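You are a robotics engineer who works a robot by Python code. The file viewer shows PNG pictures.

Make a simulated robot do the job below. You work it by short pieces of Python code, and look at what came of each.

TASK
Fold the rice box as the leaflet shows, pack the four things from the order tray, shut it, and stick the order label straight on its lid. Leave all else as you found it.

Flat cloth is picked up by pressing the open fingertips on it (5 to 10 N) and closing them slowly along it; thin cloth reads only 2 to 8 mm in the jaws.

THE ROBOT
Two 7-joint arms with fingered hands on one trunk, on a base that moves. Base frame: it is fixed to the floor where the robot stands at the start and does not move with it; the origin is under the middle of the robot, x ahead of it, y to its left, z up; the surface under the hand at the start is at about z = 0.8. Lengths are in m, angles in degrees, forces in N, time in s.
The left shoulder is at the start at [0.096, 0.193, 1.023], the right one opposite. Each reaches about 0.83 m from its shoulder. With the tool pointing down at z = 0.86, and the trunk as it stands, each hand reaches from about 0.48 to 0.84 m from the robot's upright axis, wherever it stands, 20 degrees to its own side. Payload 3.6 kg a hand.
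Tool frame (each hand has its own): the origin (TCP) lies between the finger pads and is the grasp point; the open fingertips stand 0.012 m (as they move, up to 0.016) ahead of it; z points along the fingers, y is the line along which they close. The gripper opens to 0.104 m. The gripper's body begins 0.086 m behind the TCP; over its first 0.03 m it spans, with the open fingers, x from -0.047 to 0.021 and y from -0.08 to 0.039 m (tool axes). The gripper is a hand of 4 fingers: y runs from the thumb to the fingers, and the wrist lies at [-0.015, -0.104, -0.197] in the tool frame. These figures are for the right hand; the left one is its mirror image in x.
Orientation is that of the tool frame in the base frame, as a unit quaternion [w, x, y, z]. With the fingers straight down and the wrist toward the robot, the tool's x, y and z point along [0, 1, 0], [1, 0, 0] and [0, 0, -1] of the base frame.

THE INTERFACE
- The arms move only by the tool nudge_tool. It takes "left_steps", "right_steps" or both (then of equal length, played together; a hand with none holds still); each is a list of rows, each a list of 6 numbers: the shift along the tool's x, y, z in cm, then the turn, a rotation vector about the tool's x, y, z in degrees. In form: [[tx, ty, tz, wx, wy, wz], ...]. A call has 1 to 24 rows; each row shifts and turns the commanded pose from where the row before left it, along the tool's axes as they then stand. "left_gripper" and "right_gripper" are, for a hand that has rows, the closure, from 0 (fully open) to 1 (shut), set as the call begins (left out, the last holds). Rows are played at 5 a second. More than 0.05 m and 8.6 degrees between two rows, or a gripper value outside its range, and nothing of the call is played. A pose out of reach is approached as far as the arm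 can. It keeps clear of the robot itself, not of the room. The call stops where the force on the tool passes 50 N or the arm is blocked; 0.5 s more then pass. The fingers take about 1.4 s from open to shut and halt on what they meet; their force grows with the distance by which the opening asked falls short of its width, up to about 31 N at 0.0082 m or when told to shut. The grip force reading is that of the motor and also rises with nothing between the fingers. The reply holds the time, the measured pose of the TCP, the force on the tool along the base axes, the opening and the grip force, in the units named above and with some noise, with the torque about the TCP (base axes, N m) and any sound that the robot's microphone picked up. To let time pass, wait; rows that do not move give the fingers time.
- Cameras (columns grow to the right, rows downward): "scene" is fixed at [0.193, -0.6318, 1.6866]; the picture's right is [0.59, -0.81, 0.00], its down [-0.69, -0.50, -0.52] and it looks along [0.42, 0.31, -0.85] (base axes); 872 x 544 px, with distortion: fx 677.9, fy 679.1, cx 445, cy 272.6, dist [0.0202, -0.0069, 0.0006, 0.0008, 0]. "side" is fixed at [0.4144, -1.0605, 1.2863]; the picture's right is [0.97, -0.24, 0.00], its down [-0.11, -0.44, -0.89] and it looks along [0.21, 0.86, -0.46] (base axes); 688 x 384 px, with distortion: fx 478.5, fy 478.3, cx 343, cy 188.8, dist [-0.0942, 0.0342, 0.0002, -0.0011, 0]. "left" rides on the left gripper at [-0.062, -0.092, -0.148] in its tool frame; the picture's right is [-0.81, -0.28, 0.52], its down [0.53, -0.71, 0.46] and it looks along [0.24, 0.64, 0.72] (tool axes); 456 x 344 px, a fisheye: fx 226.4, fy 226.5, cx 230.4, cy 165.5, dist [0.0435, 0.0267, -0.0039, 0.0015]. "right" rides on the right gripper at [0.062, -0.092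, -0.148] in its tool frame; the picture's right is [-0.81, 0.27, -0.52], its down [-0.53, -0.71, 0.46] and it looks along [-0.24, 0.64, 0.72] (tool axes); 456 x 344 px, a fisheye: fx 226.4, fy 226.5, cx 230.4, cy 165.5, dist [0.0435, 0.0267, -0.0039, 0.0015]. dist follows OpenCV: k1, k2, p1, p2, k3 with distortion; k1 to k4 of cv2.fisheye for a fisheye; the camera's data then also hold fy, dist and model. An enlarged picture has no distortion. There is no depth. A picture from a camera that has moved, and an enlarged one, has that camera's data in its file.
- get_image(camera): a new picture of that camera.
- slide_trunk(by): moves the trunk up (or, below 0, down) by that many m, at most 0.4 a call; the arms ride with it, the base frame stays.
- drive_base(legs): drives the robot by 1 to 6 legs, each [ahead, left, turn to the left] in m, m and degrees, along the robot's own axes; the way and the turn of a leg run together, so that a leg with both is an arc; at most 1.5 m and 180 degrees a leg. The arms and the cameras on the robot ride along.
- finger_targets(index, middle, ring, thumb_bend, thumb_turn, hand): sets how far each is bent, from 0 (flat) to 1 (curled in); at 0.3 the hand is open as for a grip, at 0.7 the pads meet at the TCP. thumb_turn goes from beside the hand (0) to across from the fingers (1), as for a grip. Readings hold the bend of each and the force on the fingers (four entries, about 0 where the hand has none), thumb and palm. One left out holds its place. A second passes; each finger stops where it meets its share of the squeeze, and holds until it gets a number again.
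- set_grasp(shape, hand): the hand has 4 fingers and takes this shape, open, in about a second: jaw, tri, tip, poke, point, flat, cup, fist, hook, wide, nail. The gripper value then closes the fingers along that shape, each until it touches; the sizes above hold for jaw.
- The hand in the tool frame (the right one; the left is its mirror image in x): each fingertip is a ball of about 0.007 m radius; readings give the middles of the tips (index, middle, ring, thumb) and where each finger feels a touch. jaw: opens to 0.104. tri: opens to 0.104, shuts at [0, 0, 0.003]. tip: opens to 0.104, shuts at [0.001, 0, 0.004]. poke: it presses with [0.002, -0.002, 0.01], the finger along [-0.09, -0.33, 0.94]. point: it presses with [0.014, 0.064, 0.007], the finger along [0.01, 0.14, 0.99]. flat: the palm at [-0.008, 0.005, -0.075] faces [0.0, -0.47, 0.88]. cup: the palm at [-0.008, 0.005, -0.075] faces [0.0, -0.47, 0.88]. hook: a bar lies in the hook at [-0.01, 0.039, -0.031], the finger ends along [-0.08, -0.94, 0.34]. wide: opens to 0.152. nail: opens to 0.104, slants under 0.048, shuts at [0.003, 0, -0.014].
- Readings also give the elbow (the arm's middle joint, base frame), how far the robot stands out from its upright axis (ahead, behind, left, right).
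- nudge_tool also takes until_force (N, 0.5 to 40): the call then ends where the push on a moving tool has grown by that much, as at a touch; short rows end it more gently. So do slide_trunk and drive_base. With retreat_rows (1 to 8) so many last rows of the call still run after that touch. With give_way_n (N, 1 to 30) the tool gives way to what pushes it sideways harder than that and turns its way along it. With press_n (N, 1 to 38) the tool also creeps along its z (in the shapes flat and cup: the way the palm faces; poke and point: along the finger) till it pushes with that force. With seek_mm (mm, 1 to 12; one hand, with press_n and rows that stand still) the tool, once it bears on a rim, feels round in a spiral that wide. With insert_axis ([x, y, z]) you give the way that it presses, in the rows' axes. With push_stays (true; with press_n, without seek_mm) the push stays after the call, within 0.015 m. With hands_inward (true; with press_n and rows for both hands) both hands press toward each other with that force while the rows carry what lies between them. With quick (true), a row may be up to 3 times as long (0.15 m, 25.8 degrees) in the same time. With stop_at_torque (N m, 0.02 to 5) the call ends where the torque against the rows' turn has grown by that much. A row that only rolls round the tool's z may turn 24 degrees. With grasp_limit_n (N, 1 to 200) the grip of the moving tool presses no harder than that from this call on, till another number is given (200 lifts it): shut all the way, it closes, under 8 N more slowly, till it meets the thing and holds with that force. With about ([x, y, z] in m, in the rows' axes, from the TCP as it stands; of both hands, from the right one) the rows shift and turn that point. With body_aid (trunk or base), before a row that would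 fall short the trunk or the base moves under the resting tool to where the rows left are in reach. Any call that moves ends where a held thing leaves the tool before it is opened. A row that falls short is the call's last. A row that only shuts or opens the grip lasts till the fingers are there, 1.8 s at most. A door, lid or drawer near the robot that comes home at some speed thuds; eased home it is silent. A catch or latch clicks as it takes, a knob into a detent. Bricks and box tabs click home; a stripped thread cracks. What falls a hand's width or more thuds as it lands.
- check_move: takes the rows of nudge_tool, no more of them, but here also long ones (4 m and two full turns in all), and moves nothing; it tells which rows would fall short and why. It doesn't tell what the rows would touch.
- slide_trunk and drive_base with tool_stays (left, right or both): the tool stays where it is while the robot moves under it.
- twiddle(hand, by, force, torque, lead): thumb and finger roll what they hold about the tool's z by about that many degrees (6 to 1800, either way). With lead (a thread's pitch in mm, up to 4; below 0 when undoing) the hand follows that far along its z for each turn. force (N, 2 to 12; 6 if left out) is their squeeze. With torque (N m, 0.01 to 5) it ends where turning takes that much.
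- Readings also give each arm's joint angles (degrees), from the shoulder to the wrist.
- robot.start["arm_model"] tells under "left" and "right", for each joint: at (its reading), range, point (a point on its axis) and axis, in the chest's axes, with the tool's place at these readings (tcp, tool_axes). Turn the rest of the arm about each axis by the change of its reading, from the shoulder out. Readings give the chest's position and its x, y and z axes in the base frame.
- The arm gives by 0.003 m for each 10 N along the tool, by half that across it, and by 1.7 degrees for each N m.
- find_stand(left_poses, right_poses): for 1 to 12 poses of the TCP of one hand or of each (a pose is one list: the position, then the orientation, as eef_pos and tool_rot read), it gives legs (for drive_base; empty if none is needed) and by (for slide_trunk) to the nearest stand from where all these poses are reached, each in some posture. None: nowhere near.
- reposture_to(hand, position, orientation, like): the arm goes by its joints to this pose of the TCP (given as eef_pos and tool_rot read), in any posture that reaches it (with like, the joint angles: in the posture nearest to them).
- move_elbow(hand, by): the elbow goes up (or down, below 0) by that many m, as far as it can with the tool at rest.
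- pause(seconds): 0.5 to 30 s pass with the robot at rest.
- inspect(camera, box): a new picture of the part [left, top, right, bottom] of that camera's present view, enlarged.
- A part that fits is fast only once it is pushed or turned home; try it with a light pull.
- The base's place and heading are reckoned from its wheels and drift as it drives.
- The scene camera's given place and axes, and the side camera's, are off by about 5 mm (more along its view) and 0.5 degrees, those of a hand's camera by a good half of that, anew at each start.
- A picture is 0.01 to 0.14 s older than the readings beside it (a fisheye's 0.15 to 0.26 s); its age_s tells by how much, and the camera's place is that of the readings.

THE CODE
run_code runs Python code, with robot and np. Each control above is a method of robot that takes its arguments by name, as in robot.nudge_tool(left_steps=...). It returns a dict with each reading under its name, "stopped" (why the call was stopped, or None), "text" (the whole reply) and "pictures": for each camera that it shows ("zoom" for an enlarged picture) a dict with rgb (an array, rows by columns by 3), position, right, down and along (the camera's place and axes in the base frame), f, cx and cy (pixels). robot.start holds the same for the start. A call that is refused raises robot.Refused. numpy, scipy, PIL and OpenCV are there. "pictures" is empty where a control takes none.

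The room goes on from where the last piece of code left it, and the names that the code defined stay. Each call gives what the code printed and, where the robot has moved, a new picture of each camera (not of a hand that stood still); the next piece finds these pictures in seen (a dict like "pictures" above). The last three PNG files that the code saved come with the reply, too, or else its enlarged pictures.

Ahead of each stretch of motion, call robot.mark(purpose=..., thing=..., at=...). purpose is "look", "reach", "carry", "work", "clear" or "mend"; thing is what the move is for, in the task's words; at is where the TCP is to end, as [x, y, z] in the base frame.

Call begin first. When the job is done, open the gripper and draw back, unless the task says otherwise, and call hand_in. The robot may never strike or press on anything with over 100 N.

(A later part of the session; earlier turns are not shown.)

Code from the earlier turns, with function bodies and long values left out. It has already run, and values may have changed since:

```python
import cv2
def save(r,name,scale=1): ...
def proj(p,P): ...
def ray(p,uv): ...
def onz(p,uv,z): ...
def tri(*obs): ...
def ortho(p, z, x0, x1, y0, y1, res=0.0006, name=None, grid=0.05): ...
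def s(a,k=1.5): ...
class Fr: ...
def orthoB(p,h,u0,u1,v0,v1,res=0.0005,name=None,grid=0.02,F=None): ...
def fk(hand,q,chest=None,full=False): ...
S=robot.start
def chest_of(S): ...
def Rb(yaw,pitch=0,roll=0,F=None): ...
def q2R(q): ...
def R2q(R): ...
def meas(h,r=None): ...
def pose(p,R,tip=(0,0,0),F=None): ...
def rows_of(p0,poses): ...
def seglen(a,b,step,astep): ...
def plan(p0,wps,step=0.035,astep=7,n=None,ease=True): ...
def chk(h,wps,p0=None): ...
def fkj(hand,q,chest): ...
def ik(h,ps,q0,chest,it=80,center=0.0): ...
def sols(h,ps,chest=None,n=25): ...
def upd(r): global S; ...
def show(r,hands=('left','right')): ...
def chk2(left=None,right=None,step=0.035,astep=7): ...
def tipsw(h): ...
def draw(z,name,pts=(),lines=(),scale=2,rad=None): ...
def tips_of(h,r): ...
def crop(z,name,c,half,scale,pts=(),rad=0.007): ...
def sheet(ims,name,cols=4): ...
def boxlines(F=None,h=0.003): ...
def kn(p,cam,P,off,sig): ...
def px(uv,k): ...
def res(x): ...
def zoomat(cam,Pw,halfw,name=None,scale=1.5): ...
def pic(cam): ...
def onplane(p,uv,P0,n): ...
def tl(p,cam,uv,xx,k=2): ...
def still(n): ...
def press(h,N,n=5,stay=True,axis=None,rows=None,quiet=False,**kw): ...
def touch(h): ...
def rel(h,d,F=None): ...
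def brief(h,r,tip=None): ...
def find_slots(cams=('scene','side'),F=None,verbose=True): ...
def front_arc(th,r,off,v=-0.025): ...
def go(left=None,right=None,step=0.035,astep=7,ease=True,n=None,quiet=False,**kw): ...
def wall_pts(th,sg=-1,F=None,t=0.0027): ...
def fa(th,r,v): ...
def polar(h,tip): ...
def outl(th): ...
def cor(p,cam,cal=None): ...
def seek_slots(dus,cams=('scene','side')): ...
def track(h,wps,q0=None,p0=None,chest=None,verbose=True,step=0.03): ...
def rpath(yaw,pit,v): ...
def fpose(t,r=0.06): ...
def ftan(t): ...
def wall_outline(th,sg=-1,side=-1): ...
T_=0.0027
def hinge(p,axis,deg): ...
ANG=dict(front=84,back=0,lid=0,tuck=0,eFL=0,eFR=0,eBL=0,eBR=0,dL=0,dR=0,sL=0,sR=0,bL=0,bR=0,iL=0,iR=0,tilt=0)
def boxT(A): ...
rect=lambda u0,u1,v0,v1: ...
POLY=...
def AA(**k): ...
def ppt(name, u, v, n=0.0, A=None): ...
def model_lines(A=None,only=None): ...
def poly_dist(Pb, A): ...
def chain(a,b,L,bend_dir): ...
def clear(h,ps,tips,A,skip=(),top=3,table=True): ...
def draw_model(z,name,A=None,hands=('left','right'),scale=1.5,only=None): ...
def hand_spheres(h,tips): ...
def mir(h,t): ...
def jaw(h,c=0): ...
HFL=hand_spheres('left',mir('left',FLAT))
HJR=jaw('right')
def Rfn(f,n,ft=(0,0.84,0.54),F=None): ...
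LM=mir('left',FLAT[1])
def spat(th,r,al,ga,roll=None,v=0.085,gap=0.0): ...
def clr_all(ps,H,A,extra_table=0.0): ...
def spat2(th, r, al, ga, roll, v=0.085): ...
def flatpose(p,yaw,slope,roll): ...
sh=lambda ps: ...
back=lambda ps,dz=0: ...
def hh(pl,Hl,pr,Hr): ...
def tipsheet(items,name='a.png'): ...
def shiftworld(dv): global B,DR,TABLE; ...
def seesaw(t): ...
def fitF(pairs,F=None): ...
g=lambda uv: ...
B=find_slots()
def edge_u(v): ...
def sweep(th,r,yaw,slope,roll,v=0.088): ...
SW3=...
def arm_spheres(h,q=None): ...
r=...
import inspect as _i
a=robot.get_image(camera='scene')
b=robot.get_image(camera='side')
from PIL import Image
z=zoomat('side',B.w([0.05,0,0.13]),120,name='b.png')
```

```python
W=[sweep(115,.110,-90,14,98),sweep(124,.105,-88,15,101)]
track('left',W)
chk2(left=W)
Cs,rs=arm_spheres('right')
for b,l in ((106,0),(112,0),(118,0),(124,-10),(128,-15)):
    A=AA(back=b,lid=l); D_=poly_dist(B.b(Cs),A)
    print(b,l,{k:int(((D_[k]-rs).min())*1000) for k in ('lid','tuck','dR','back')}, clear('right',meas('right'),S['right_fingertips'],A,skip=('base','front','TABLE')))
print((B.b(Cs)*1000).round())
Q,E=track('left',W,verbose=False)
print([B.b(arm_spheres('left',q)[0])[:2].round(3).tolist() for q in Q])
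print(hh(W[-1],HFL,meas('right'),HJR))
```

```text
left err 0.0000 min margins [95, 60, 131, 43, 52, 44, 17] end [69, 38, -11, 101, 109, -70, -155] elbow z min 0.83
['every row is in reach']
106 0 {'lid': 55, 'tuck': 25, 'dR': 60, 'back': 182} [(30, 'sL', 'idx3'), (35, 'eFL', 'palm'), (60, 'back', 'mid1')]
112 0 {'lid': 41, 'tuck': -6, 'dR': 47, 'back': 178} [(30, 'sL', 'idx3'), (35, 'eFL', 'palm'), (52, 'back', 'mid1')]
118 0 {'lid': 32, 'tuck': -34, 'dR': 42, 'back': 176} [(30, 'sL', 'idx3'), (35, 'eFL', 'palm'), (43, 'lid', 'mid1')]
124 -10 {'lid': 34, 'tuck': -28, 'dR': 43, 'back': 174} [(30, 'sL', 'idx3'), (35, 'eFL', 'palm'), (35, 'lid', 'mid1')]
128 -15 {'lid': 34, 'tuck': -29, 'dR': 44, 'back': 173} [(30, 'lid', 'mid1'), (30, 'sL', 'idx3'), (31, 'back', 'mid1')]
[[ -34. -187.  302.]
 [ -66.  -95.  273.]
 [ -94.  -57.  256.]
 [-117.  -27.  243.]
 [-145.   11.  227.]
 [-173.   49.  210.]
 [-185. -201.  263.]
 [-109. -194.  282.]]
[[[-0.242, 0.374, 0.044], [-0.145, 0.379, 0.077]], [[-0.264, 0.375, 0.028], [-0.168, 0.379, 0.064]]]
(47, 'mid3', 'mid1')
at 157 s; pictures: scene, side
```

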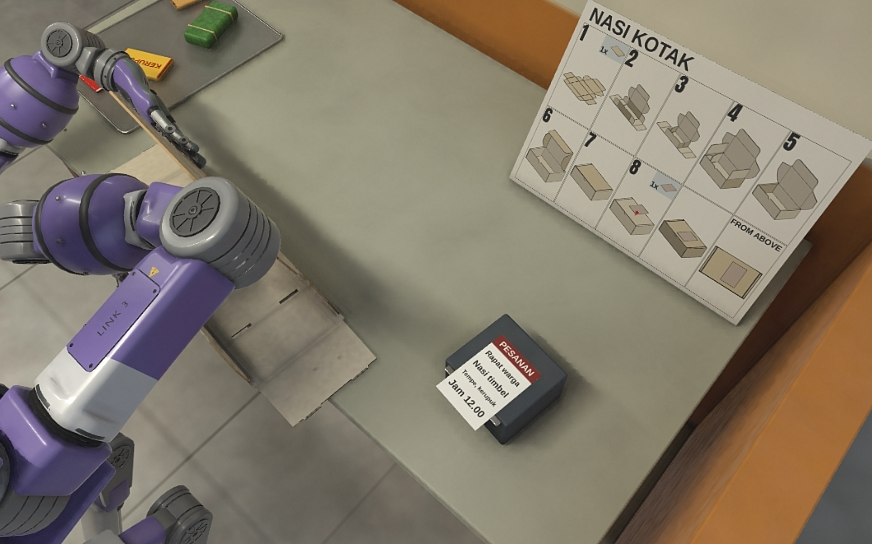

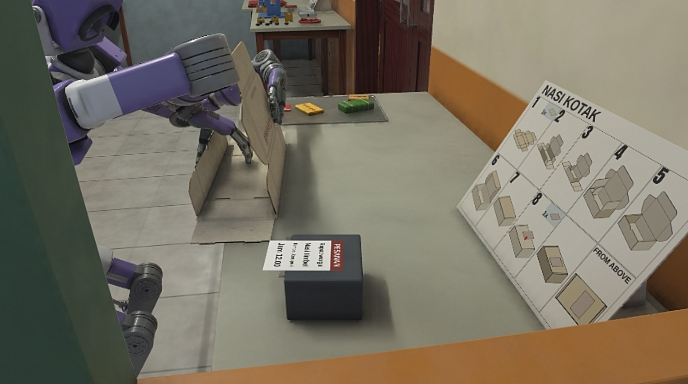

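```python
robot.mark(purpose='work',thing='back wall of the rice box',at=[float(x) for x in W[-1][0]])
r=go(left=W,n=5,until_force=15)
z=zoomat('side',B.w([0.05,0,0.13]),120)
draw_model(z,'a.png',A=AA(back=126,lid=-10),hands=())
z=zoomat('side',B.w([0.05,0,0.13]),120,name='b.png')
```

```text
left tcp(box mm) [108.6 166.1 125.9] F(box) [8.3 2.5 6.7] open 0.0 ff [0.1, 9.8, 0.0, 0.1, 0.0, 0.0] q [70, 41, -15, 100, 112, -66, -155]
    tips(box mm) [[41.6, 103.8, 84.4], [39.7, 88.6, 103.6], [34.6, 92.4, 126.2], [48.0, 155.9, 69.0]]
    ["left joints allow a turn about the tool's z of: [210.0, -200.0]"]
at 159 s; pictures: scene, left, side, a.png, b.png
```

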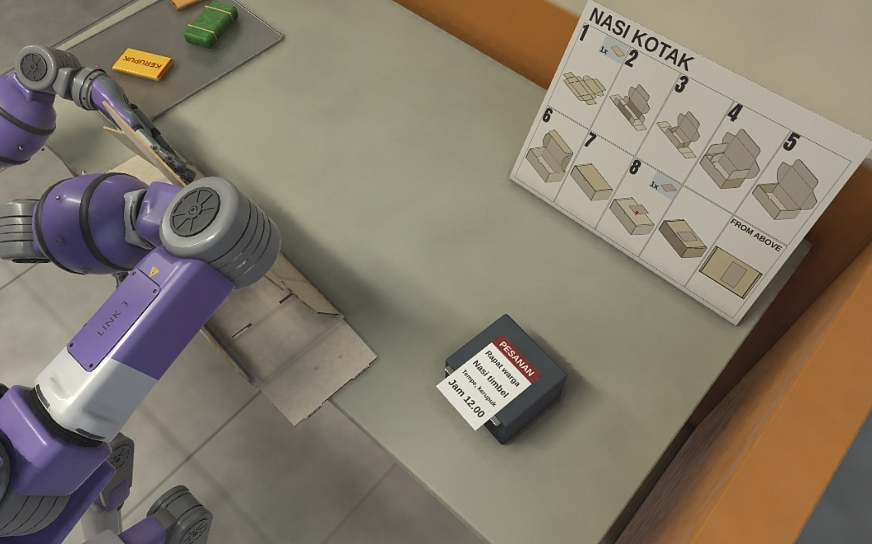

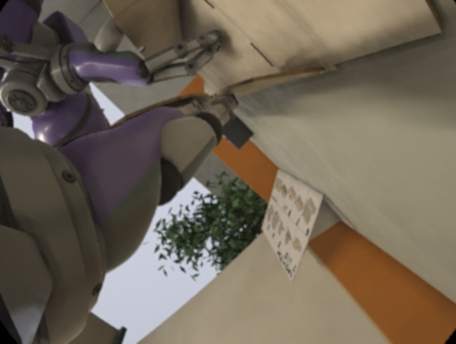

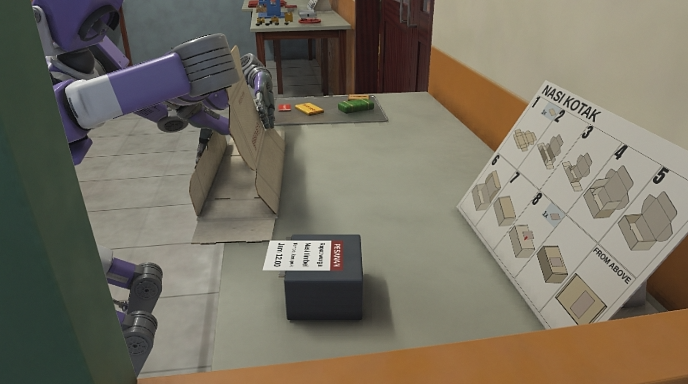

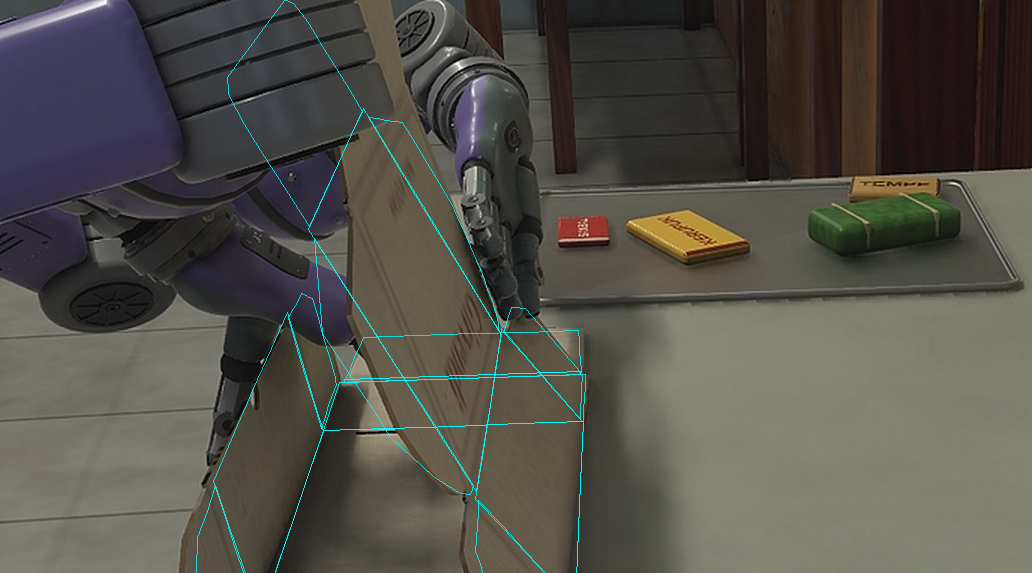

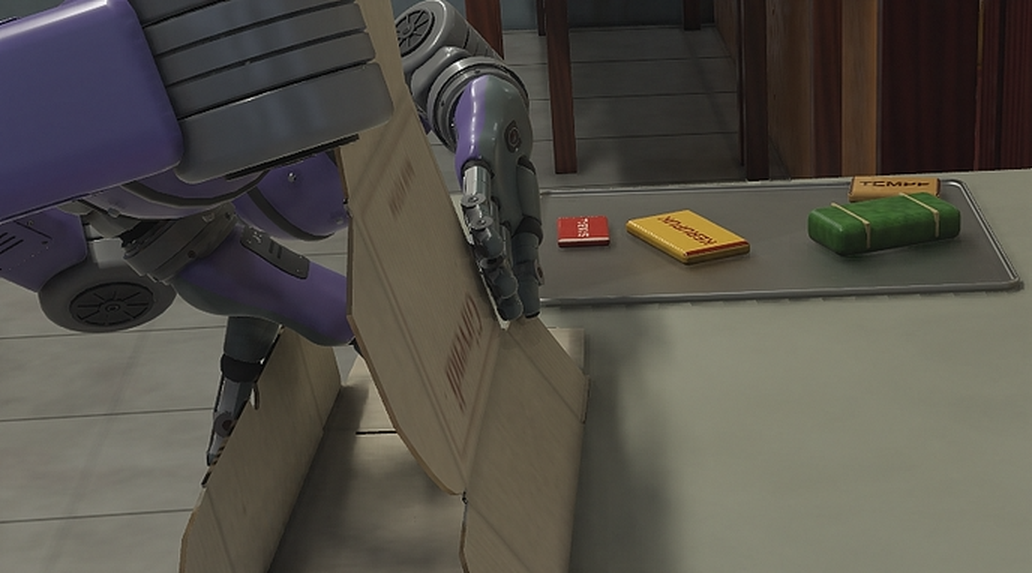

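```python
print(POLY)
def touchpose(ps,H,panel,A,gap=0.0,names=None):
    # shift pose along the panel's normal so the hand just touches the panel's outer face
    T=boxT(A)[panel]; nrm=B.R@T[:3,2]; nm,C,rr=H
    lo,hi=-0.06,0.06
    def pen(d):
        q=(np.c_[B.b(ps[0]+nrm*d+C@ps[1].T),np.ones(len(C))]@np.linalg.inv(T).T)[:,:3]
        c=(np.array(POLY[panel])*1000).astype(np.float32)
        e=np.array([max(0,-cv2.pointPolygonTest(c,(float(a*1000),float(b*1000)),True)) for a,b in q[:,:2]])/1000
        m=e<rr
        if names: m&=np.array([n_ in names for n_ in nm])
        if not m.any(): return None
        return (q[m,2]+np.sqrt(rr[m]**2-e[m]**2)).max()
    p=pen(0.0)
    return (ps[0]-nrm*(p+gap),ps[1])
def earL(panel,ang,r,z,yaw,slope,roll,A,gap=0):
    A=dict(A); A[panel]=ang
    sg=1 if panel[1]=='B' else -1
    p=ppt(panel,sg*(0.079+z),0.119+r,-0.01,A)
    return touchpose(flatpose(p,yaw,slope,roll),HFL,panel,A,gap),A
A0=AA(back=81,lid=-3)
for a,r_,yaw in ((0,.058,-92),(25,.058,-92),(50,.056,-90),(75,.055,-88),(100,.055,-86),(120,.055,-85),(137,.055,-84)):
    ps,A=earL('eBL',a,r_,0.045,yaw,22,90,A0)
    print(a,(B.b(ps[0]+ps[1]@LM)*1000).round(),clear('left',ps,HFL,A,top=5),hh(ps,HFL,meas('right'),HJR),(B.b(ps[0]+ps[1]@mir('left',(-0.015,-0.104,-0.197)))*1000).round())
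```

```text
{'base': [(-0.079, -0.122), (0.079, -0.122), (0.079, 0.122), (-0.079, 0.122)], 'front': [(-0.157, -0.121), (-0.079, -0.121), (-0.079, 0.121), (-0.157, 0.121)], 'back': [(0.079, -0.121), (0.156, -0.121), (0.156, 0.121), (0.079, 0.121)], 'lid': [(0.156, -0.112), (0.308, -0.112), (0.308, 0.112), (0.156, 0.112)], 'tuck': [(0.308, -0.107), (0.362, -0.107), (0.376, -0.101), (0.381, -0.088), (0.381, 0.088), (0.376, 0.101), (0.362, 0.107), (0.308, 0.107)], 'eFL': [(-0.082, 0.119), (-0.154, 0.119), (-0.151, 0.171), (-0.139, 0.195), (-0.087, 0.195), (-0.082, 0.191)], 'eBL': [(0.082, 0.119), (0.154, 0.119), (0.151, 0.171), (0.139, 0.195), (0.087, 0.195), (0.082, 0.191)], 'dL': [(0.159, 0.111), (0.161, 0.125), (0.17, 0.14), (0.19, 0.16), (0.223, 0.181), (0.279, 0.181), (0.303, 0.111)], 'sL': [(-0.079, 0.122), (0.079, 0.122), (0.079, 0.201), (-0.079, 0.201)], 'bL': [(-0.076, 0.201), (0.076, 0.201), (0.076, 0.207), (-0.076, 0.207)], 'iL': [(-0.076, 0.207), (0.076, 0.207), (0.073, 0.284), (-0.073, 0.284)], 'eFR': [(-0.082, -0.119), (-0.154, -0.119), (-0.151, -0.171), (-0.139, -0.195), (-0.087, -0.195), (-0.082, -0.191)], 'eBR': [(0.082, -0.119), (0.154, -0.119), (0.151, -0.171), (0.139, -0.195), (0.087, -0.195), (0.082, -0.191)], 'dR': [(0.159, -0.111), (0.161, -0.125), (0.17, -0.14), (0.19, -0.16), (0.223, -0.181), (0.279, -0.181), (0.303, -0.111)], 'sR': [(-0.079, -0.122), (0.079, -0.122), (0.079, -0.201), (-0.079, -0.201)], 'bR': [(-0.076, -0.201), (0.076, -0.201), (0.076, -0.207), (-0.076, -0.207)], 'iR': [(-0.076, -0.207), (0.076, -0.207), (0.073, -0.284), (-0.073, -0.284)]}
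0 [ 99. 177.  45.] [(0, 'eBL', 'mid2'), (12, 'TABLE', 'th3'), (26, 'iL', 'th3'), (26, 'sL', 'idx3'), (28, 'bL', 'idx3')] (128, 'mid3', 'idx2') [ 72. 429. 151.]
25 [ 73. 177.  49.] [(0, 'eBL', 'ring3'), (14, 'iL', 'th3'), (16, 'TABLE', 'th3'), (22, 'sL', 'idx3'), (23, 'bL', 'idx3')] (110, 'mid3', 'idx2') [ 46. 428. 156.]
50 [ 51. 164.  53.] [(0, 'eBL', 'ring3'), (17, 'iL', 'th3'), (20, 'TABLE', 'th3'), (25, 'sL', 'idx3'), (29, 'bL', 'th3')] (86, 'mid3', 'idx2') [ 15. 414. 159.]
75 [ 36. 143.  55.] [(0, 'eBL', 'ring3'), (19, 'iL', 'th3'), (20, 'bL', 'th3'), (22, 'TABLE', 'th3'), (22, 'sL', 'th3')] (62, 'mid3', 'idx2') [ -8. 392. 161.]
100 [ 31. 119.  56.] [(0, 'eBL', 'mid3'), (20, 'sL', 'th3'), (22, 'bL', 'th3'), (23, 'TABLE', 'th3'), (24, 'iL', 'th3')] (42, 'mid3', 'idx2') [-22. 367. 161.]
120 [ 34. 100.  55.] [(0, 'eBL', 'mid3'), (20, 'sL', 'th3'), (22, 'TABLE', 'th3'), (28, 'base', 'idx3'), (32, 'bL', 'th3')] (36, 'mid3', 'mid2') [-24. 347. 160.]
137 [42. 86. 54.] [(0, 'eBL', 'mid3'), (18, 'sL', 'th3'), (21, 'TABLE', 'th3'), (27, 'base', 'idx3'), (35, 'back', 'idx3')] (35, 'mid3', 'mid2') [-20. 332. 159.]
at 159 s; pictures: none, as the robot has not moved
```

```python
e0,_=earL('eBL',0,.058,0.048,-92,20,90,A0,gap=0.018)
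W=[sweep(100,.105,-90,16,95,v=0.10),sweep(76,.088,-91,18,90,v=0.135),e0]
track('left',W)
for ps in plan(W[0],W[1:],0.015,ease=False): print((B.b(ps[0]+ps[1]@LM)*1000).round(),clear('left',ps,HFL,A0,top=3))
Q,E=track('left',W,verbose=False)
print([B.b(arm_spheres('left',q)[0])[:3].round(3).tolist() for q in Q[-1:]])
chk2(left=W)
```

```text
left err 0.0000 min margins [79, 55, 127, 51, 54, 27, 3] end [91, 32, -20, 56, 106, -88, -169] elbow z min 0.85
[ 81. 109. 103.] [(-6, 'eBL', 'th3'), (2, 'dL', 'idx3'), (3, 'back', 'idx3')]
[ 90. 117.  97.] [(-6, 'eBL', 'idx3'), (-2, 'dL', 'mid3'), (0, 'lid', 'mid3')]
[ 99. 126.  92.] [(-9, 'dL', 'mid2'), (-1, 'eBL', 'idx2'), (6, 'lid', 'mid3')]
[108. 135.  86.] [(-4, 'dL', 'ring2'), (6, 'eBL', 'idx2'), (14, 'back', 'mid3')]
[110. 145.  76.] [(4, 'dL', 'ring2'), (9, 'eBL', 'idx2'), (22, 'back', 'mid3')]
[113. 156.  66.] [(10, 'eBL', 'mid2'), (14, 'dL', 'ring3'), (29, 'TABLE', 'th3')]
[115. 166.  55.] [(14, 'eBL', 'mid2'), (19, 'TABLE', 'th3'), (26, 'dL', 'ring3')]
[117. 177.  45.] [(10, 'TABLE', 'th3'), (18, 'eBL', 'mid2'), (39, 'sL', 'idx3')]
[[[-0.184, 0.357, 0.088], [-0.089, 0.394, 0.092], [-0.042, 0.404, 0.105]]]
['every row is in reach']
at 159 s; pictures: scene, side
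```

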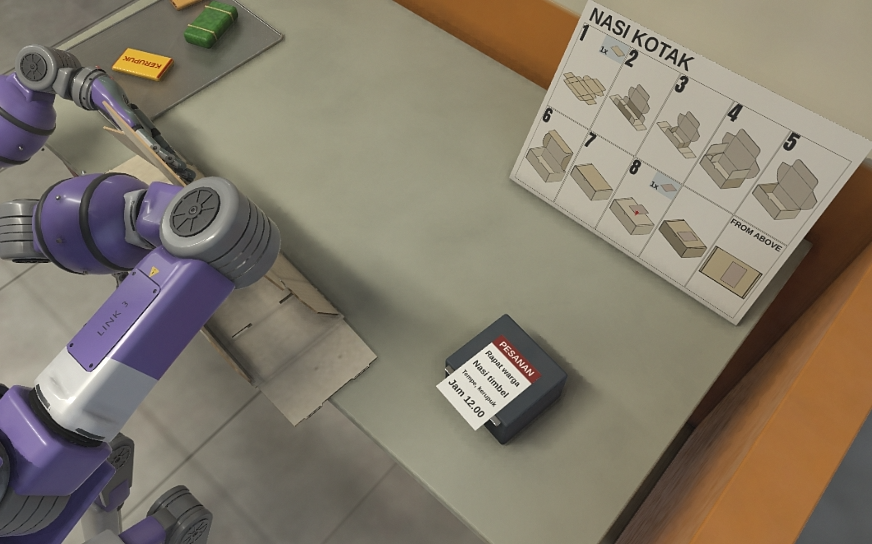

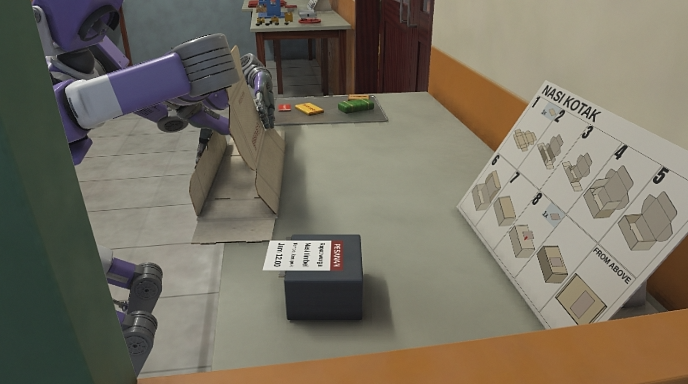

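```python
e0,_=earL('eBL',0,.058,0.048,-92,20,80,A0,gap=0.016)
W=[sweep(98,.105,-90,16,92,v=0.095),sweep(71,.092,-91,18,85,v=0.125),e0]
track('left',W)
cl=[clear('left',ps,HFL,A0,top=1)[0] for ps in plan(W[1],W[2:],0.012,ease=False)]; print(cl)
assert min(c[0] for c in cl)>2
robot.mark(purpose='reach',thing='back-left corner ear of the rice box',at=[float(x) for x in e0[0]])
r=go(left=W,step=0.028)
z=zoomat('side',B.w([0.05,0,0.13]),120)
draw_model(z,'a.png',A=A0,hands=())
z=zoomat('scene',B.w([0.05,0.15,0.05]),110)
draw_model(z,'b.png',A=A0,hands=())
```

```text
left err 0.0000 min margins [78, 55, 124, 51, 54, 28, 12] end [92, 34, -23, 57, 106, -87, -160] elbow z min 0.85
[(10, 'dL', 'ring2'), (13, 'dL', 'ring2'), (14, 'eBL', 'idx2'), (15, 'eBL', 'mid2'), (15, 'eBL', 'mid2'), (10, 'TABLE', 'th3')]
left tcp(box mm) [188.9 256.6  50.2] F(box) [0.8 0.  0.2] open 0.0 ff [0.0, 0.1, 0.1, 0.0, 0.0, 0.0] q [92, 35, -26, 57, 108, -86, -161]
    tips(box mm) [[113.1, 194.7, 27.7], [120.4, 177.5, 44.2], [120.4, 179.7, 68.2], [112.8, 248.5, 16.3]]
    ["left joints allow a turn about the tool's z of: [20.0, -170.0]"]
at 162 s; pictures: scene, left, side, a.png, b.png
```

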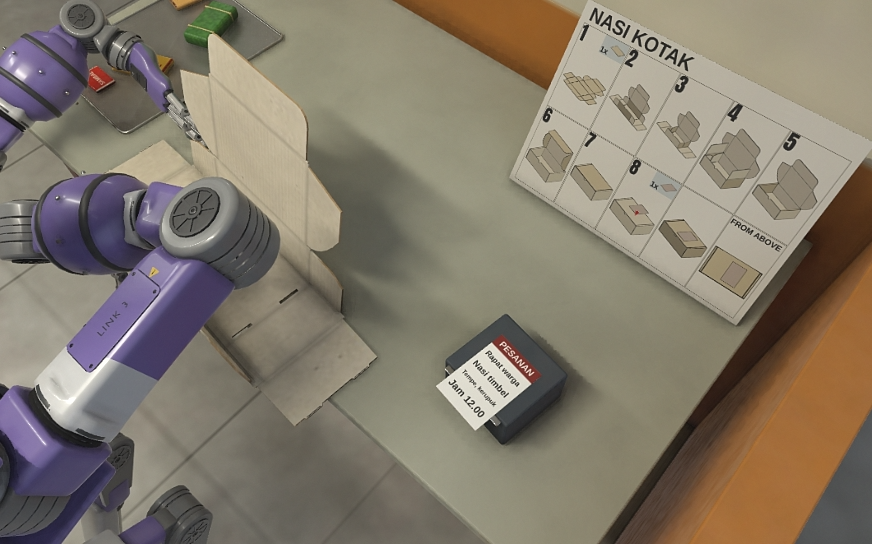

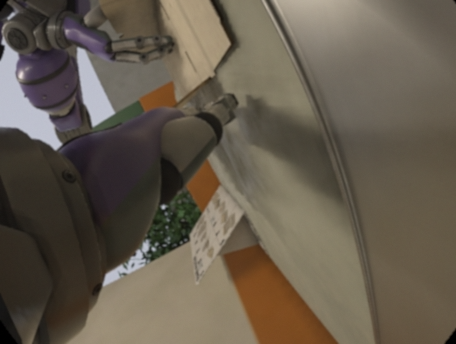

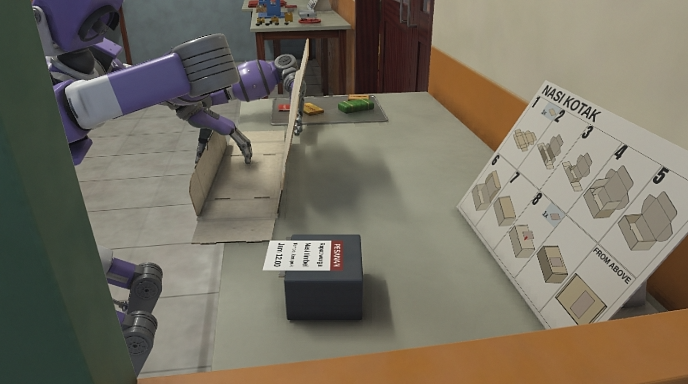

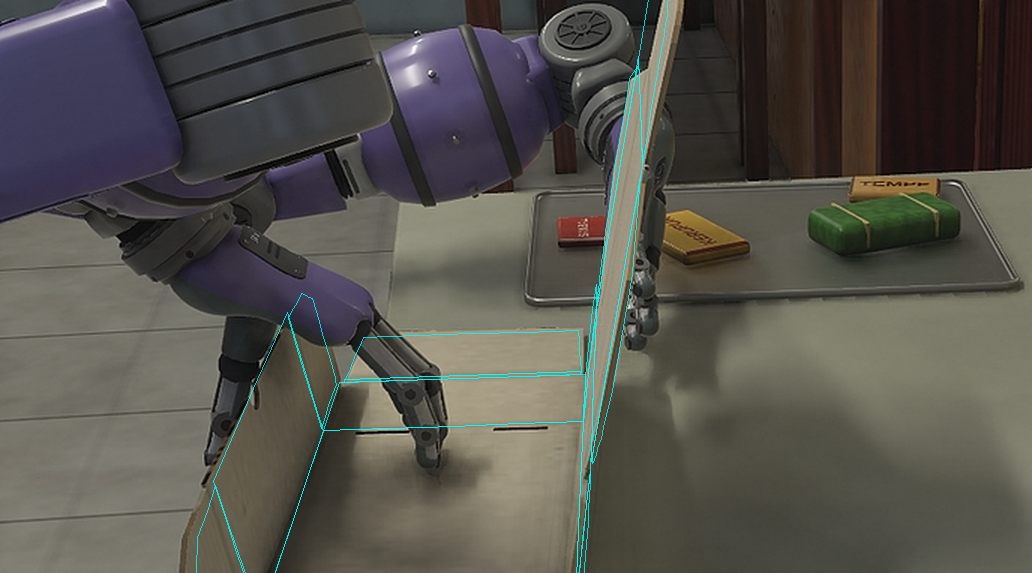

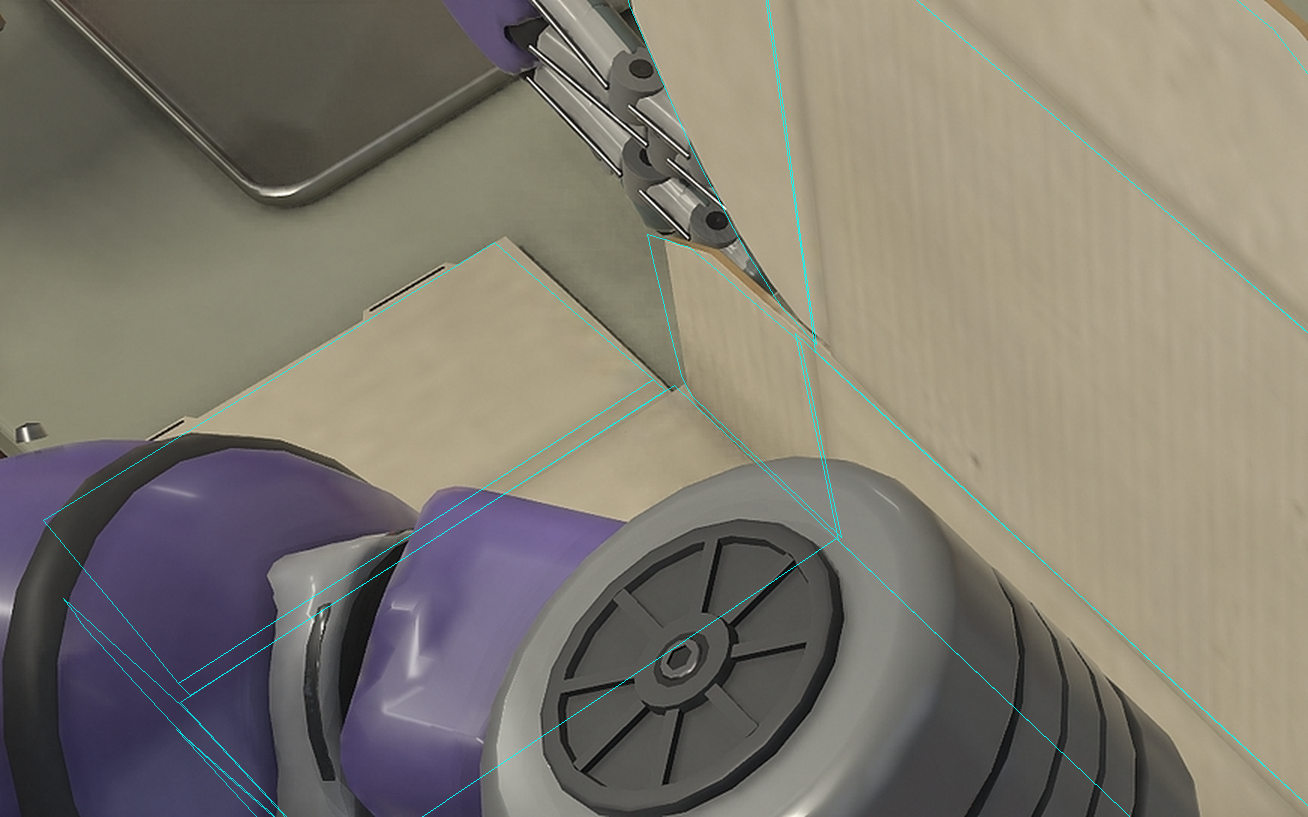

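```python
ANG.update(back=81,lid=-4,tuck=-6)
try:
    Bn=find_slots(); print(Bn.o,Bn.deg)
except Exception as e: print(e)
A0=AA()
EW=[]
for a,r_,yaw,ro in ((0,.056,-92,80),(25,.056,-92,84),(50,.055,-90,88),(75,.054,-88,90),(100,.054,-86,90),(120,.054,-85,90),(138,.054,-84,90)):
    ps,A=earL('eBL',a,r_,0.045,yaw,21,ro,A0); EW.append(ps)
    print(a,(B.b(ps[0]+ps[1]@LM)*1000).round(),clear('left',ps,HFL,A,top=3))
track('left',EW)
Q,E=track('left',EW,verbose=False)
print([B.b(arm_spheres('left',q)[0])[:4].round(3).tolist() for q in Q[::3]])
chk2(left=EW)
```

```text
[(2, 'scene', [-0.004, 0.0005]), (3, 'scene', [-0.0073, -0.0023]), (0, 'side', [-0.0015, -0.0005]), (1, 'side', [-0.0008, -0.0024]), (2, 'side', [-0.0072, -0.0007]), (3, 'side', [-0.007, -0.0026])]
shift [-3.7 -1.3] turn -1.31
[ 0.44720221 -0.02808083  0.8       ] -9.81898871562495
0 [ 99. 175.  45.] [(0, 'eBL', 'mid2'), (11, 'TABLE', 'th3'), (19, 'iL', 'th3')]
25 [ 72. 174.  49.] [(0, 'eBL', 'ring3'), (12, 'iL', 'th3'), (15, 'TABLE', 'th3')]
50 [ 51. 162.  53.] [(0, 'eBL', 'ring3'), (15, 'iL', 'th3'), (18, 'TABLE', 'th3')]
75 [ 37. 143.  55.] [(0, 'eBL', 'mid3'), (18, 'iL', 'th3'), (19, 'bL', 'th3')]
100 [ 32. 119.  56.] [(0, 'eBL', 'mid3'), (19, 'sL', 'th3'), (21, 'TABLE', 'th3')]
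120 [ 35. 101.  55.] [(0, 'eBL', 'mid3'), (18, 'sL', 'th3'), (21, 'TABLE', 'th3')]
138 [43. 85. 54.] [(0, 'eBL', 'mid3'), (17, 'sL', 'th3'), (20, 'TABLE', 'th3')]
left err 0.0000 min margins [83, 62, 124, 40, 54, 31, 15] end [67, 41, -16, 104, 100, -66, -143] elbow z min 0.83
[[[-0.212, 0.381, 0.082], [-0.115, 0.41, 0.093], [-0.068, 0.414, 0.109], [-0.03, 0.418, 0.122]], [[-0.277, 0.394, 0.042], [-0.179, 0.406, 0.07], [-0.135, 0.401, 0.092], [-0.1, 0.397, 0.111]]]
['every row is in reach']
at 162 s; pictures: scene, side, 316_zoom.png, 317_zoom.png
```

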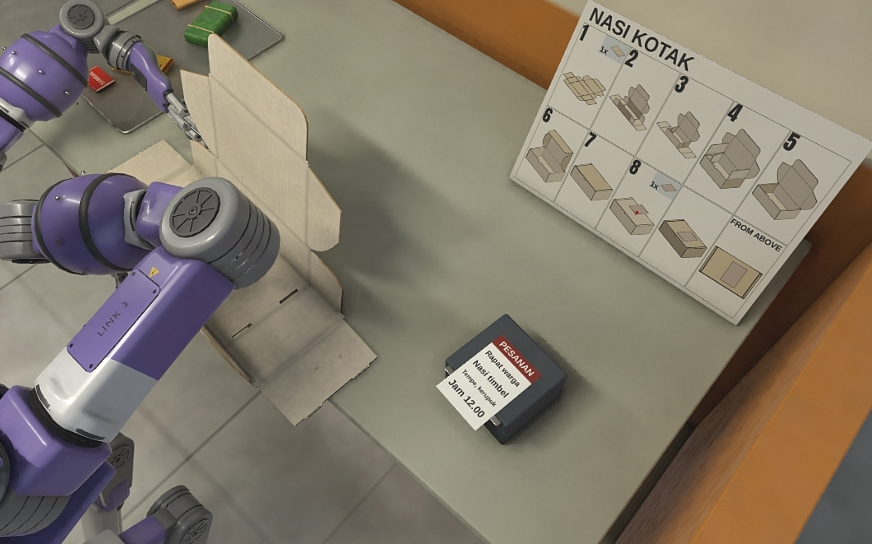

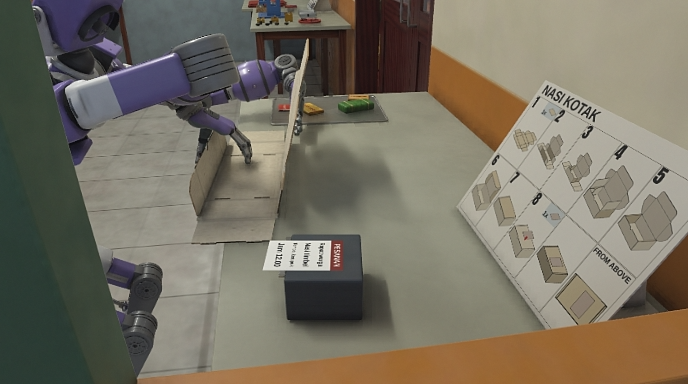

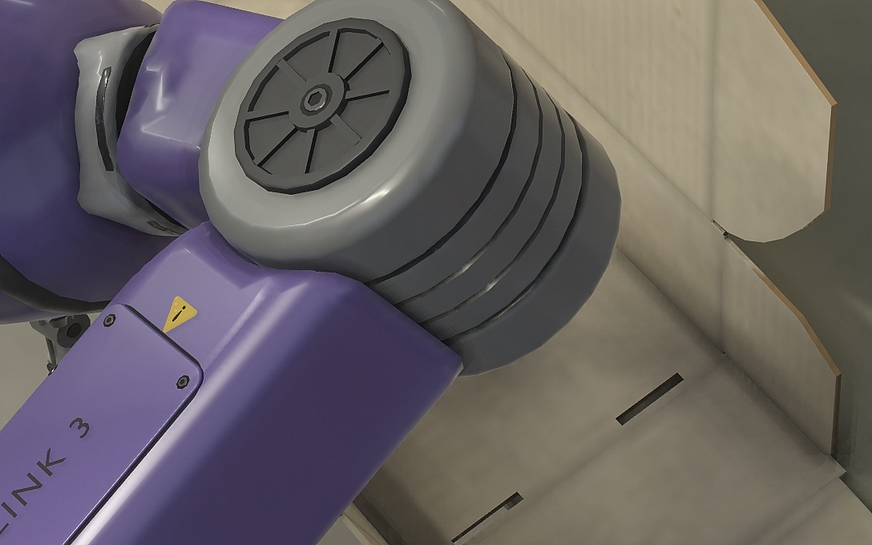

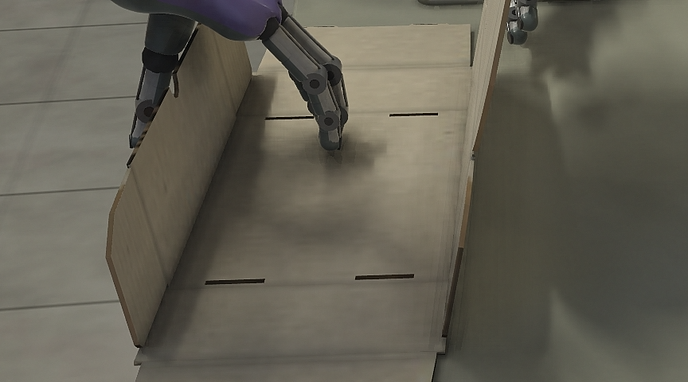

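```python
B=Fr(0.4468,-0.0280,-9.95)
def earpath(panel,L,z=0.045,slope=21):
    out=[]
    for a,r_,yaw,ro in L:
        ps,A=earL(panel,a,r_,z,yaw,slope,ro,AA()); out.append(ps)
    return out
EW=earpath('eBL',((0,.056,-91,80),(25,.056,-91,84),(50,.055,-89,88),(75,.054,-87,90),(100,.054,-85,90),(120,.054,-84,90),(137,.054,-83,90)))
robot.mark(purpose='work',thing='back-left corner ear of the rice box',at=[float(x) for x in EW[-1][0]])
r=go(left=EW,n=11)
z=zoomat('side',B.w([0.03,0.1,0.05]),70)
draw_model(z,'a.png',A=AA(eBL=137),hands=(),only=('eBL','back','base'))
z=zoomat('scene',B.w([0.05,0.12,0.05]),80)
draw_model(z,'b.png',A=AA(eBL=137),hands=(),only=('eBL','back','base'),scale=1)
```

```text
left tcp(box mm) [106.4 170.1  75.4] F(box) [-1.2  1.   0.6] open 0.0 ff [0.0, 1.1, 0.0, 0.1, 0.0, 0.0] q [70, 45, -21, 104, 104, -62, -145]
    tips(box mm) [[41.7, 103.4, 37.4], [39.7, 85.6, 54.7], [43.6, 86.4, 78.8], [39.4, 157.4, 27.0]]
    ["left joints allow a turn about the tool's z of: [200.0, -200.0]"]
at 165 s; pictures: scene, left, side, a.png, b.png
```

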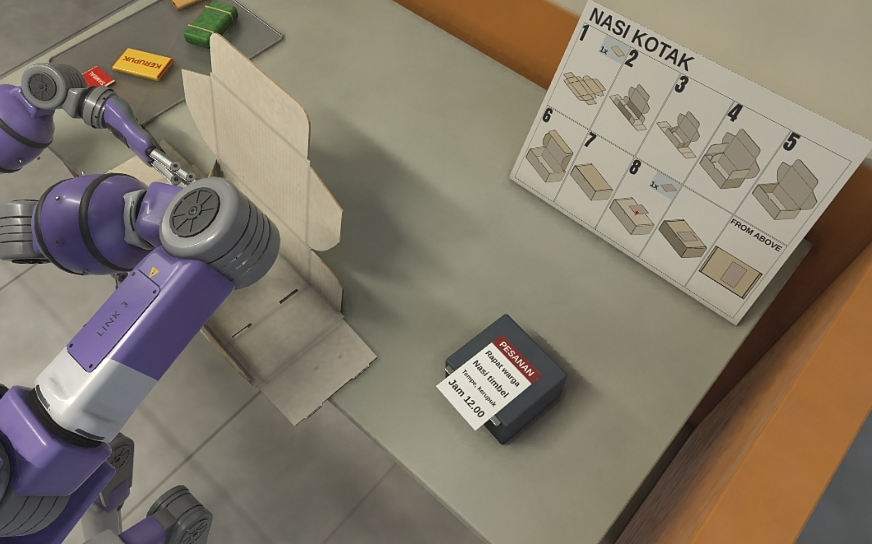

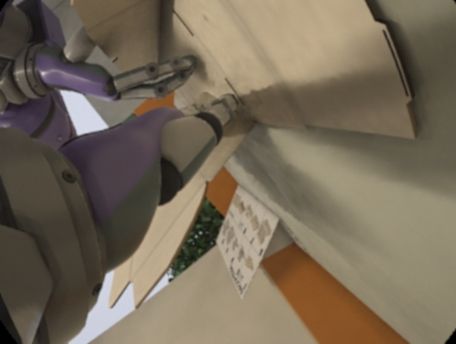

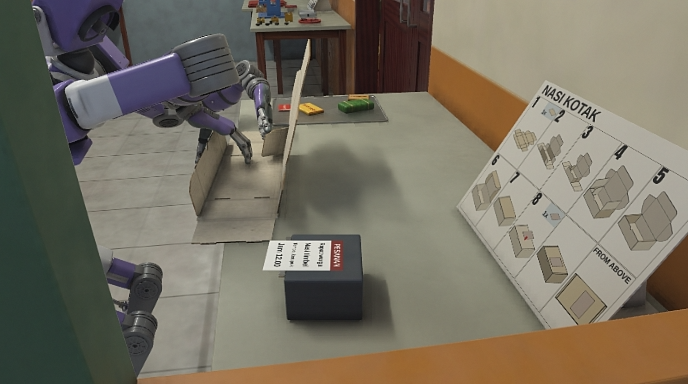

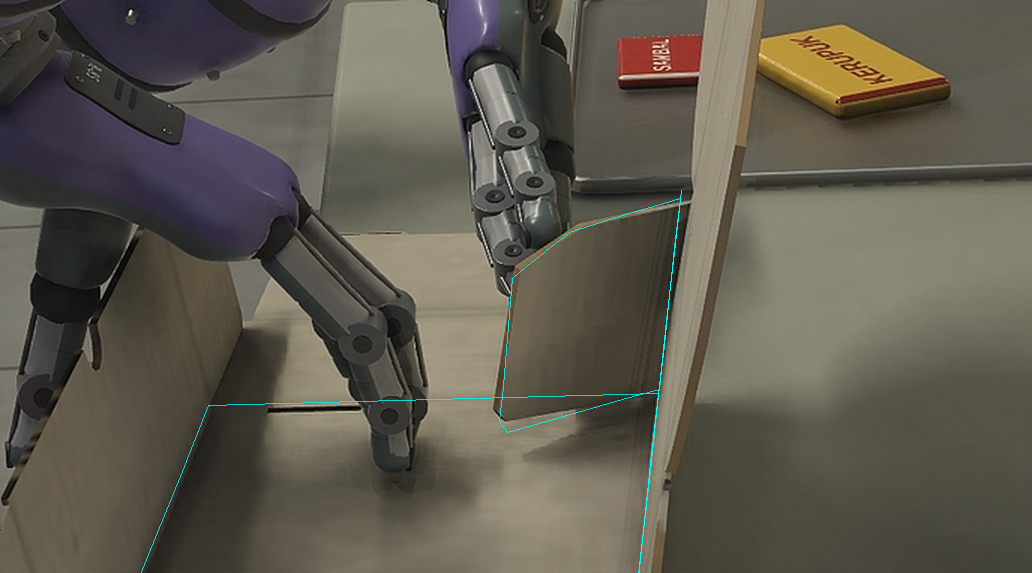

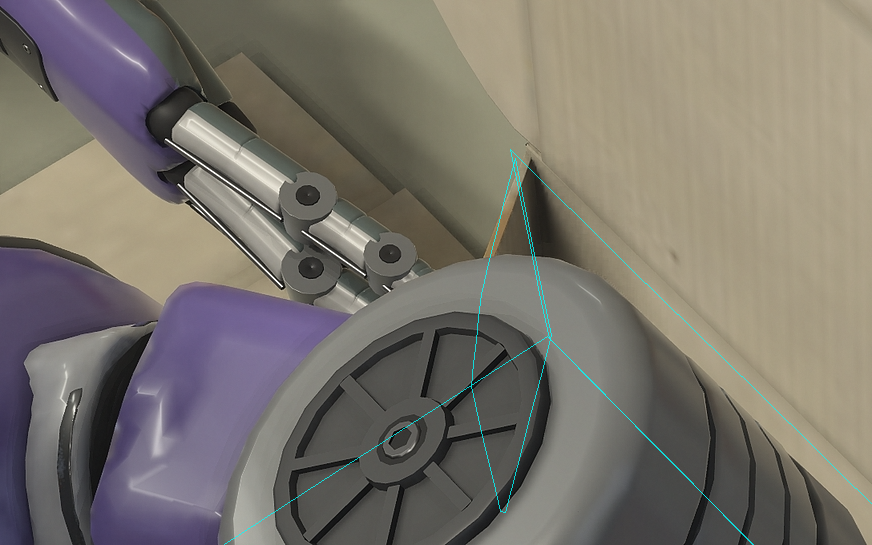

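```python
ANG.update(eBL=88)
FW=earpath('eFL',((0,.056,-80,90),(25,.056,-80,90),(50,.055,-80,90),(75,.054,-82,90),(100,.054,-84,90),(120,.054,-86,90),(142,.054,-88,90)),slope=24)
f0,_=earL('eFL',0,.056,0.047,-78,24,90,AA(),gap=0.014)
deep=earpath('eBL',((143,.054,-83,90),))[0]
out=[deep,flatpose((0.030,0.125,0.056),-82,22,90),flatpose((0.0,0.195,0.056),-79,23,90),flatpose((-0.06,0.222,0.054),-76,24,90),flatpose((-0.105,0.213,0.050),-76,24,90),f0]
for ps in plan(out[1],out[2:],0.015,ease=False): print((B.b(ps[0]+ps[1]@LM)*1000).round(),clear('left',ps,HFL,AA(),top=2))
Q,E=track('left',out+FW)
for q in Q[::2]: print(q.round(),B.b(arm_spheres('left',q)[0])[[0,1,3,5]].round(3).tolist())
pr=pose((-0.068,0.005,0.0135),Rb(0))
for a,ps in zip((0,25,50,75,100,120,142),FW): print(a,(B.b(ps[0]+ps[1]@LM)*1000).round(),clear('left',ps,HFL,AA(eFL=a),top=3),hh(ps,HFL,pr,HJR),clear('right',pr,HJR,AA(eFL=a),skip=('base','TABLE'),top=2))
print(B.b(meas('right')[0]),clear('right',meas('right'),HJR,AA()))
```

```text
[ 24. 138.  56.] [(7, 'eBL', 'mid3'), (21, 'bL', 'th3')]
[ 19. 151.  56.] [(20, 'eBL', 'mid3'), (21, 'iL', 'th3')]
[ 13. 164.  56.] [(21, 'iL', 'th3'), (24, 'TABLE', 'th3')]
[  8. 177.  56.] [(21, 'iL', 'th3'), (24, 'TABLE', 'th3')]
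[  2. 190.  56.] [(22, 'iL', 'th3'), (24, 'TABLE', 'th3')]
[ -8. 198.  56.] [(22, 'iL', 'th3'), (24, 'TABLE', 'th3')]
[-20. 204.  55.] [(22, 'iL', 'th3'), (24, 'TABLE', 'th3')]
[-33. 210.  55.] [(21, 'iL', 'th3'), (24, 'TABLE', 'th3')]
[-45. 215.  54.] [(22, 'iL', 'th3'), (27, 'TABLE', 'th3')]
[-58. 221.  54.] [(23, 'iL', 'th3'), (31, 'eFL', 'mid3')]
[-72. 220.  53.] [(21, 'eFL', 'mid3'), (22, 'iL', 'th3')]
[-87. 217.  52.] [(13, 'eFL', 'mid3'), (27, 'iL', 'th3')]
[-101.  214.   50.] [(14, 'eFL', 'mid3'), (34, 'iL', 'idx3')]
[-107.  203.   49.] [(12, 'eFL', 'mid3'), (36, 'iL', 'idx3')]
[-110.  189.   47.] [(12, 'eFL', 'ring3'), (35, 'sL', 'idx3')]
[-113.  175.   45.] [(14, 'eFL', 'ring3'), (35, 'sL', 'idx3')]
left err 0.0000 min margins [93, 66, 114, 19, 52, 34, 18] end [56, 45, -6, 120, 102, -71, -139] elbow z min 0.80
[  68.   46.  -18.  104.  105.  -63. -146.] [[-0.293, 0.397, 0.047], [-0.195, 0.394, 0.075], [-0.117, 0.372, 0.114], [-0.03, 0.348, 0.157]]
[  61.   50.   -9.  104.  109.  -67. -150.] [[-0.324, 0.41, 0.05], [-0.227, 0.42, 0.079], [-0.147, 0.408, 0.118], [-0.058, 0.395, 0.162]]
[  52.   52.    4.  105.  111.  -73. -154.] [[-0.355, 0.414, 0.046], [-0.261, 0.437, 0.076], [-0.181, 0.436, 0.118], [-0.092, 0.436, 0.164]]
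[  38.   50.   21.  112.  112.  -77. -153.] [[-0.402, 0.405, 0.031], [-0.312, 0.437, 0.067], [-0.236, 0.445, 0.114], [-0.15, 0.453, 0.165]]
[  28.   45.   33.  121.  112.  -81. -151.] [[-0.44, 0.383, 0.01], [-0.354, 0.418, 0.052], [-0.281, 0.428, 0.103], [-0.2, 0.44, 0.161]]
[  33.   46.   24.  122.  110.  -78. -149.] [[-0.419, 0.388, 0.011], [-0.329, 0.412, 0.052], [-0.254, 0.412, 0.102], [-0.171, 0.413, 0.158]]
[  46.   47.    9.  117.  106.  -74. -146.] [[-0.371, 0.397, 0.022], [-0.278, 0.411, 0.061], [-0.203, 0.402, 0.111], [-0.12, 0.393, 0.166]]
[  55.   46.   -3.  117.  103.  -72. -141.] [[-0.336, 0.393, 0.023], [-0.242, 0.392, 0.064], [-0.17, 0.372, 0.114], [-0.09, 0.35, 0.169]]
0 [-99. 175.  45.] [(0, 'eFL', 'ring3'), (25, 'sL', 'idx3'), (27, 'iL', 'th3')] (133, 'ring3', 'cam') [(5, 'front', 'th1'), (75, 'back', 'mid2')]
25 [-74. 175.  49.] [(0, 'eFL', 'ring3'), (17, 'iL', 'th3'), (23, 'bL', 'idx3')] (143, 'ring3', 'cam') [(5, 'front', 'th1'), (75, 'back', 'mid2')]
50 [-52. 164.  53.] [(0, 'eFL', 'ring3'), (19, 'iL', 'th3'), (26, 'sL', 'idx3')] (131, 'ring3', 'palm') [(5, 'front', 'th1'), (75, 'back', 'mid2')]
75 [-37. 144.  55.] [(0, 'eFL', 'ring3'), (22, 'iL', 'th3'), (23, 'bL', 'th3')] (111, 'ring3', 'palm') [(5, 'front', 'th1'), (75, 'back', 'mid2')]
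100 [-32. 119.  56.] [(0, 'eFL', 'mid3'), (23, 'sL', 'th3'), (24, 'bL', 'th3')] (88, 'ring3', 'palm') [(5, 'front', 'th1'), (75, 'back', 'mid2')]
120 [-35. 101.  55.] [(0, 'eFL', 'mid3'), (22, 'sL', 'th3'), (25, 'TABLE', 'th3')] (69, 'ring3', 'palm') [(5, 'front', 'th1'), (59, 'eFL', 'idx1')]
142 [-45.  83.  54.] [(0, 'eFL', 'mid3'), (20, 'sL', 'th3'), (23, 'TABLE', 'th3')] (51, 'ring3', 'palm') [(5, 'front', 'th1'), (37, 'eFL', 'idx1')]
[-0.06985684  0.07353558  0.0143    ] [(0, 'base', 'mid3'), (3, 'TABLE', 'mid3'), (7, 'front', 'th1')]
at 165 s; pictures: none, as the robot has not moved
```

```python
r=go(left=[deep],n=1,quiet=True)
robot.mark(purpose='reach',thing='front-left corner ear of the rice box',at=[float(x) for x in f0[0]])
r=go(left=out[1:3],step=0.03,ease=False)
z=zoomat('side',B.w([0.03,0.1,0.05]),70)
draw_model(z,'a.png',A=AA(eBL=90),hands=(),only=('eBL','back','base','eFL','front'))
z=zoomat('scene',B.w([0.05,0.12,0.05]),80)
draw_model(z,'b.png',A=AA(eBL=90),hands=(),only=('eBL','back','base'),scale=1)
```

```text
left tcp(box mm) [ 60.1 282.1  82.8] F(box) [-0.5 -0.4  0.1] open 0.0 ff [0.1, 0.0, 0.0, 0.0, 0.0, 0.1] q [56, 57, -4, 103, 117, -67, -157]
    tips(box mm) [[0.1, 213.7, 40.3], [0.3, 195.8, 55.7], [-0.2, 195.2, 81.6], [-4.7, 267.8, 31.9]]
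    ["left joints allow a turn about the tool's z of: [190.0, -200.0]"]
at 167 s; pictures: scene, left, side, a.png, b.png
```

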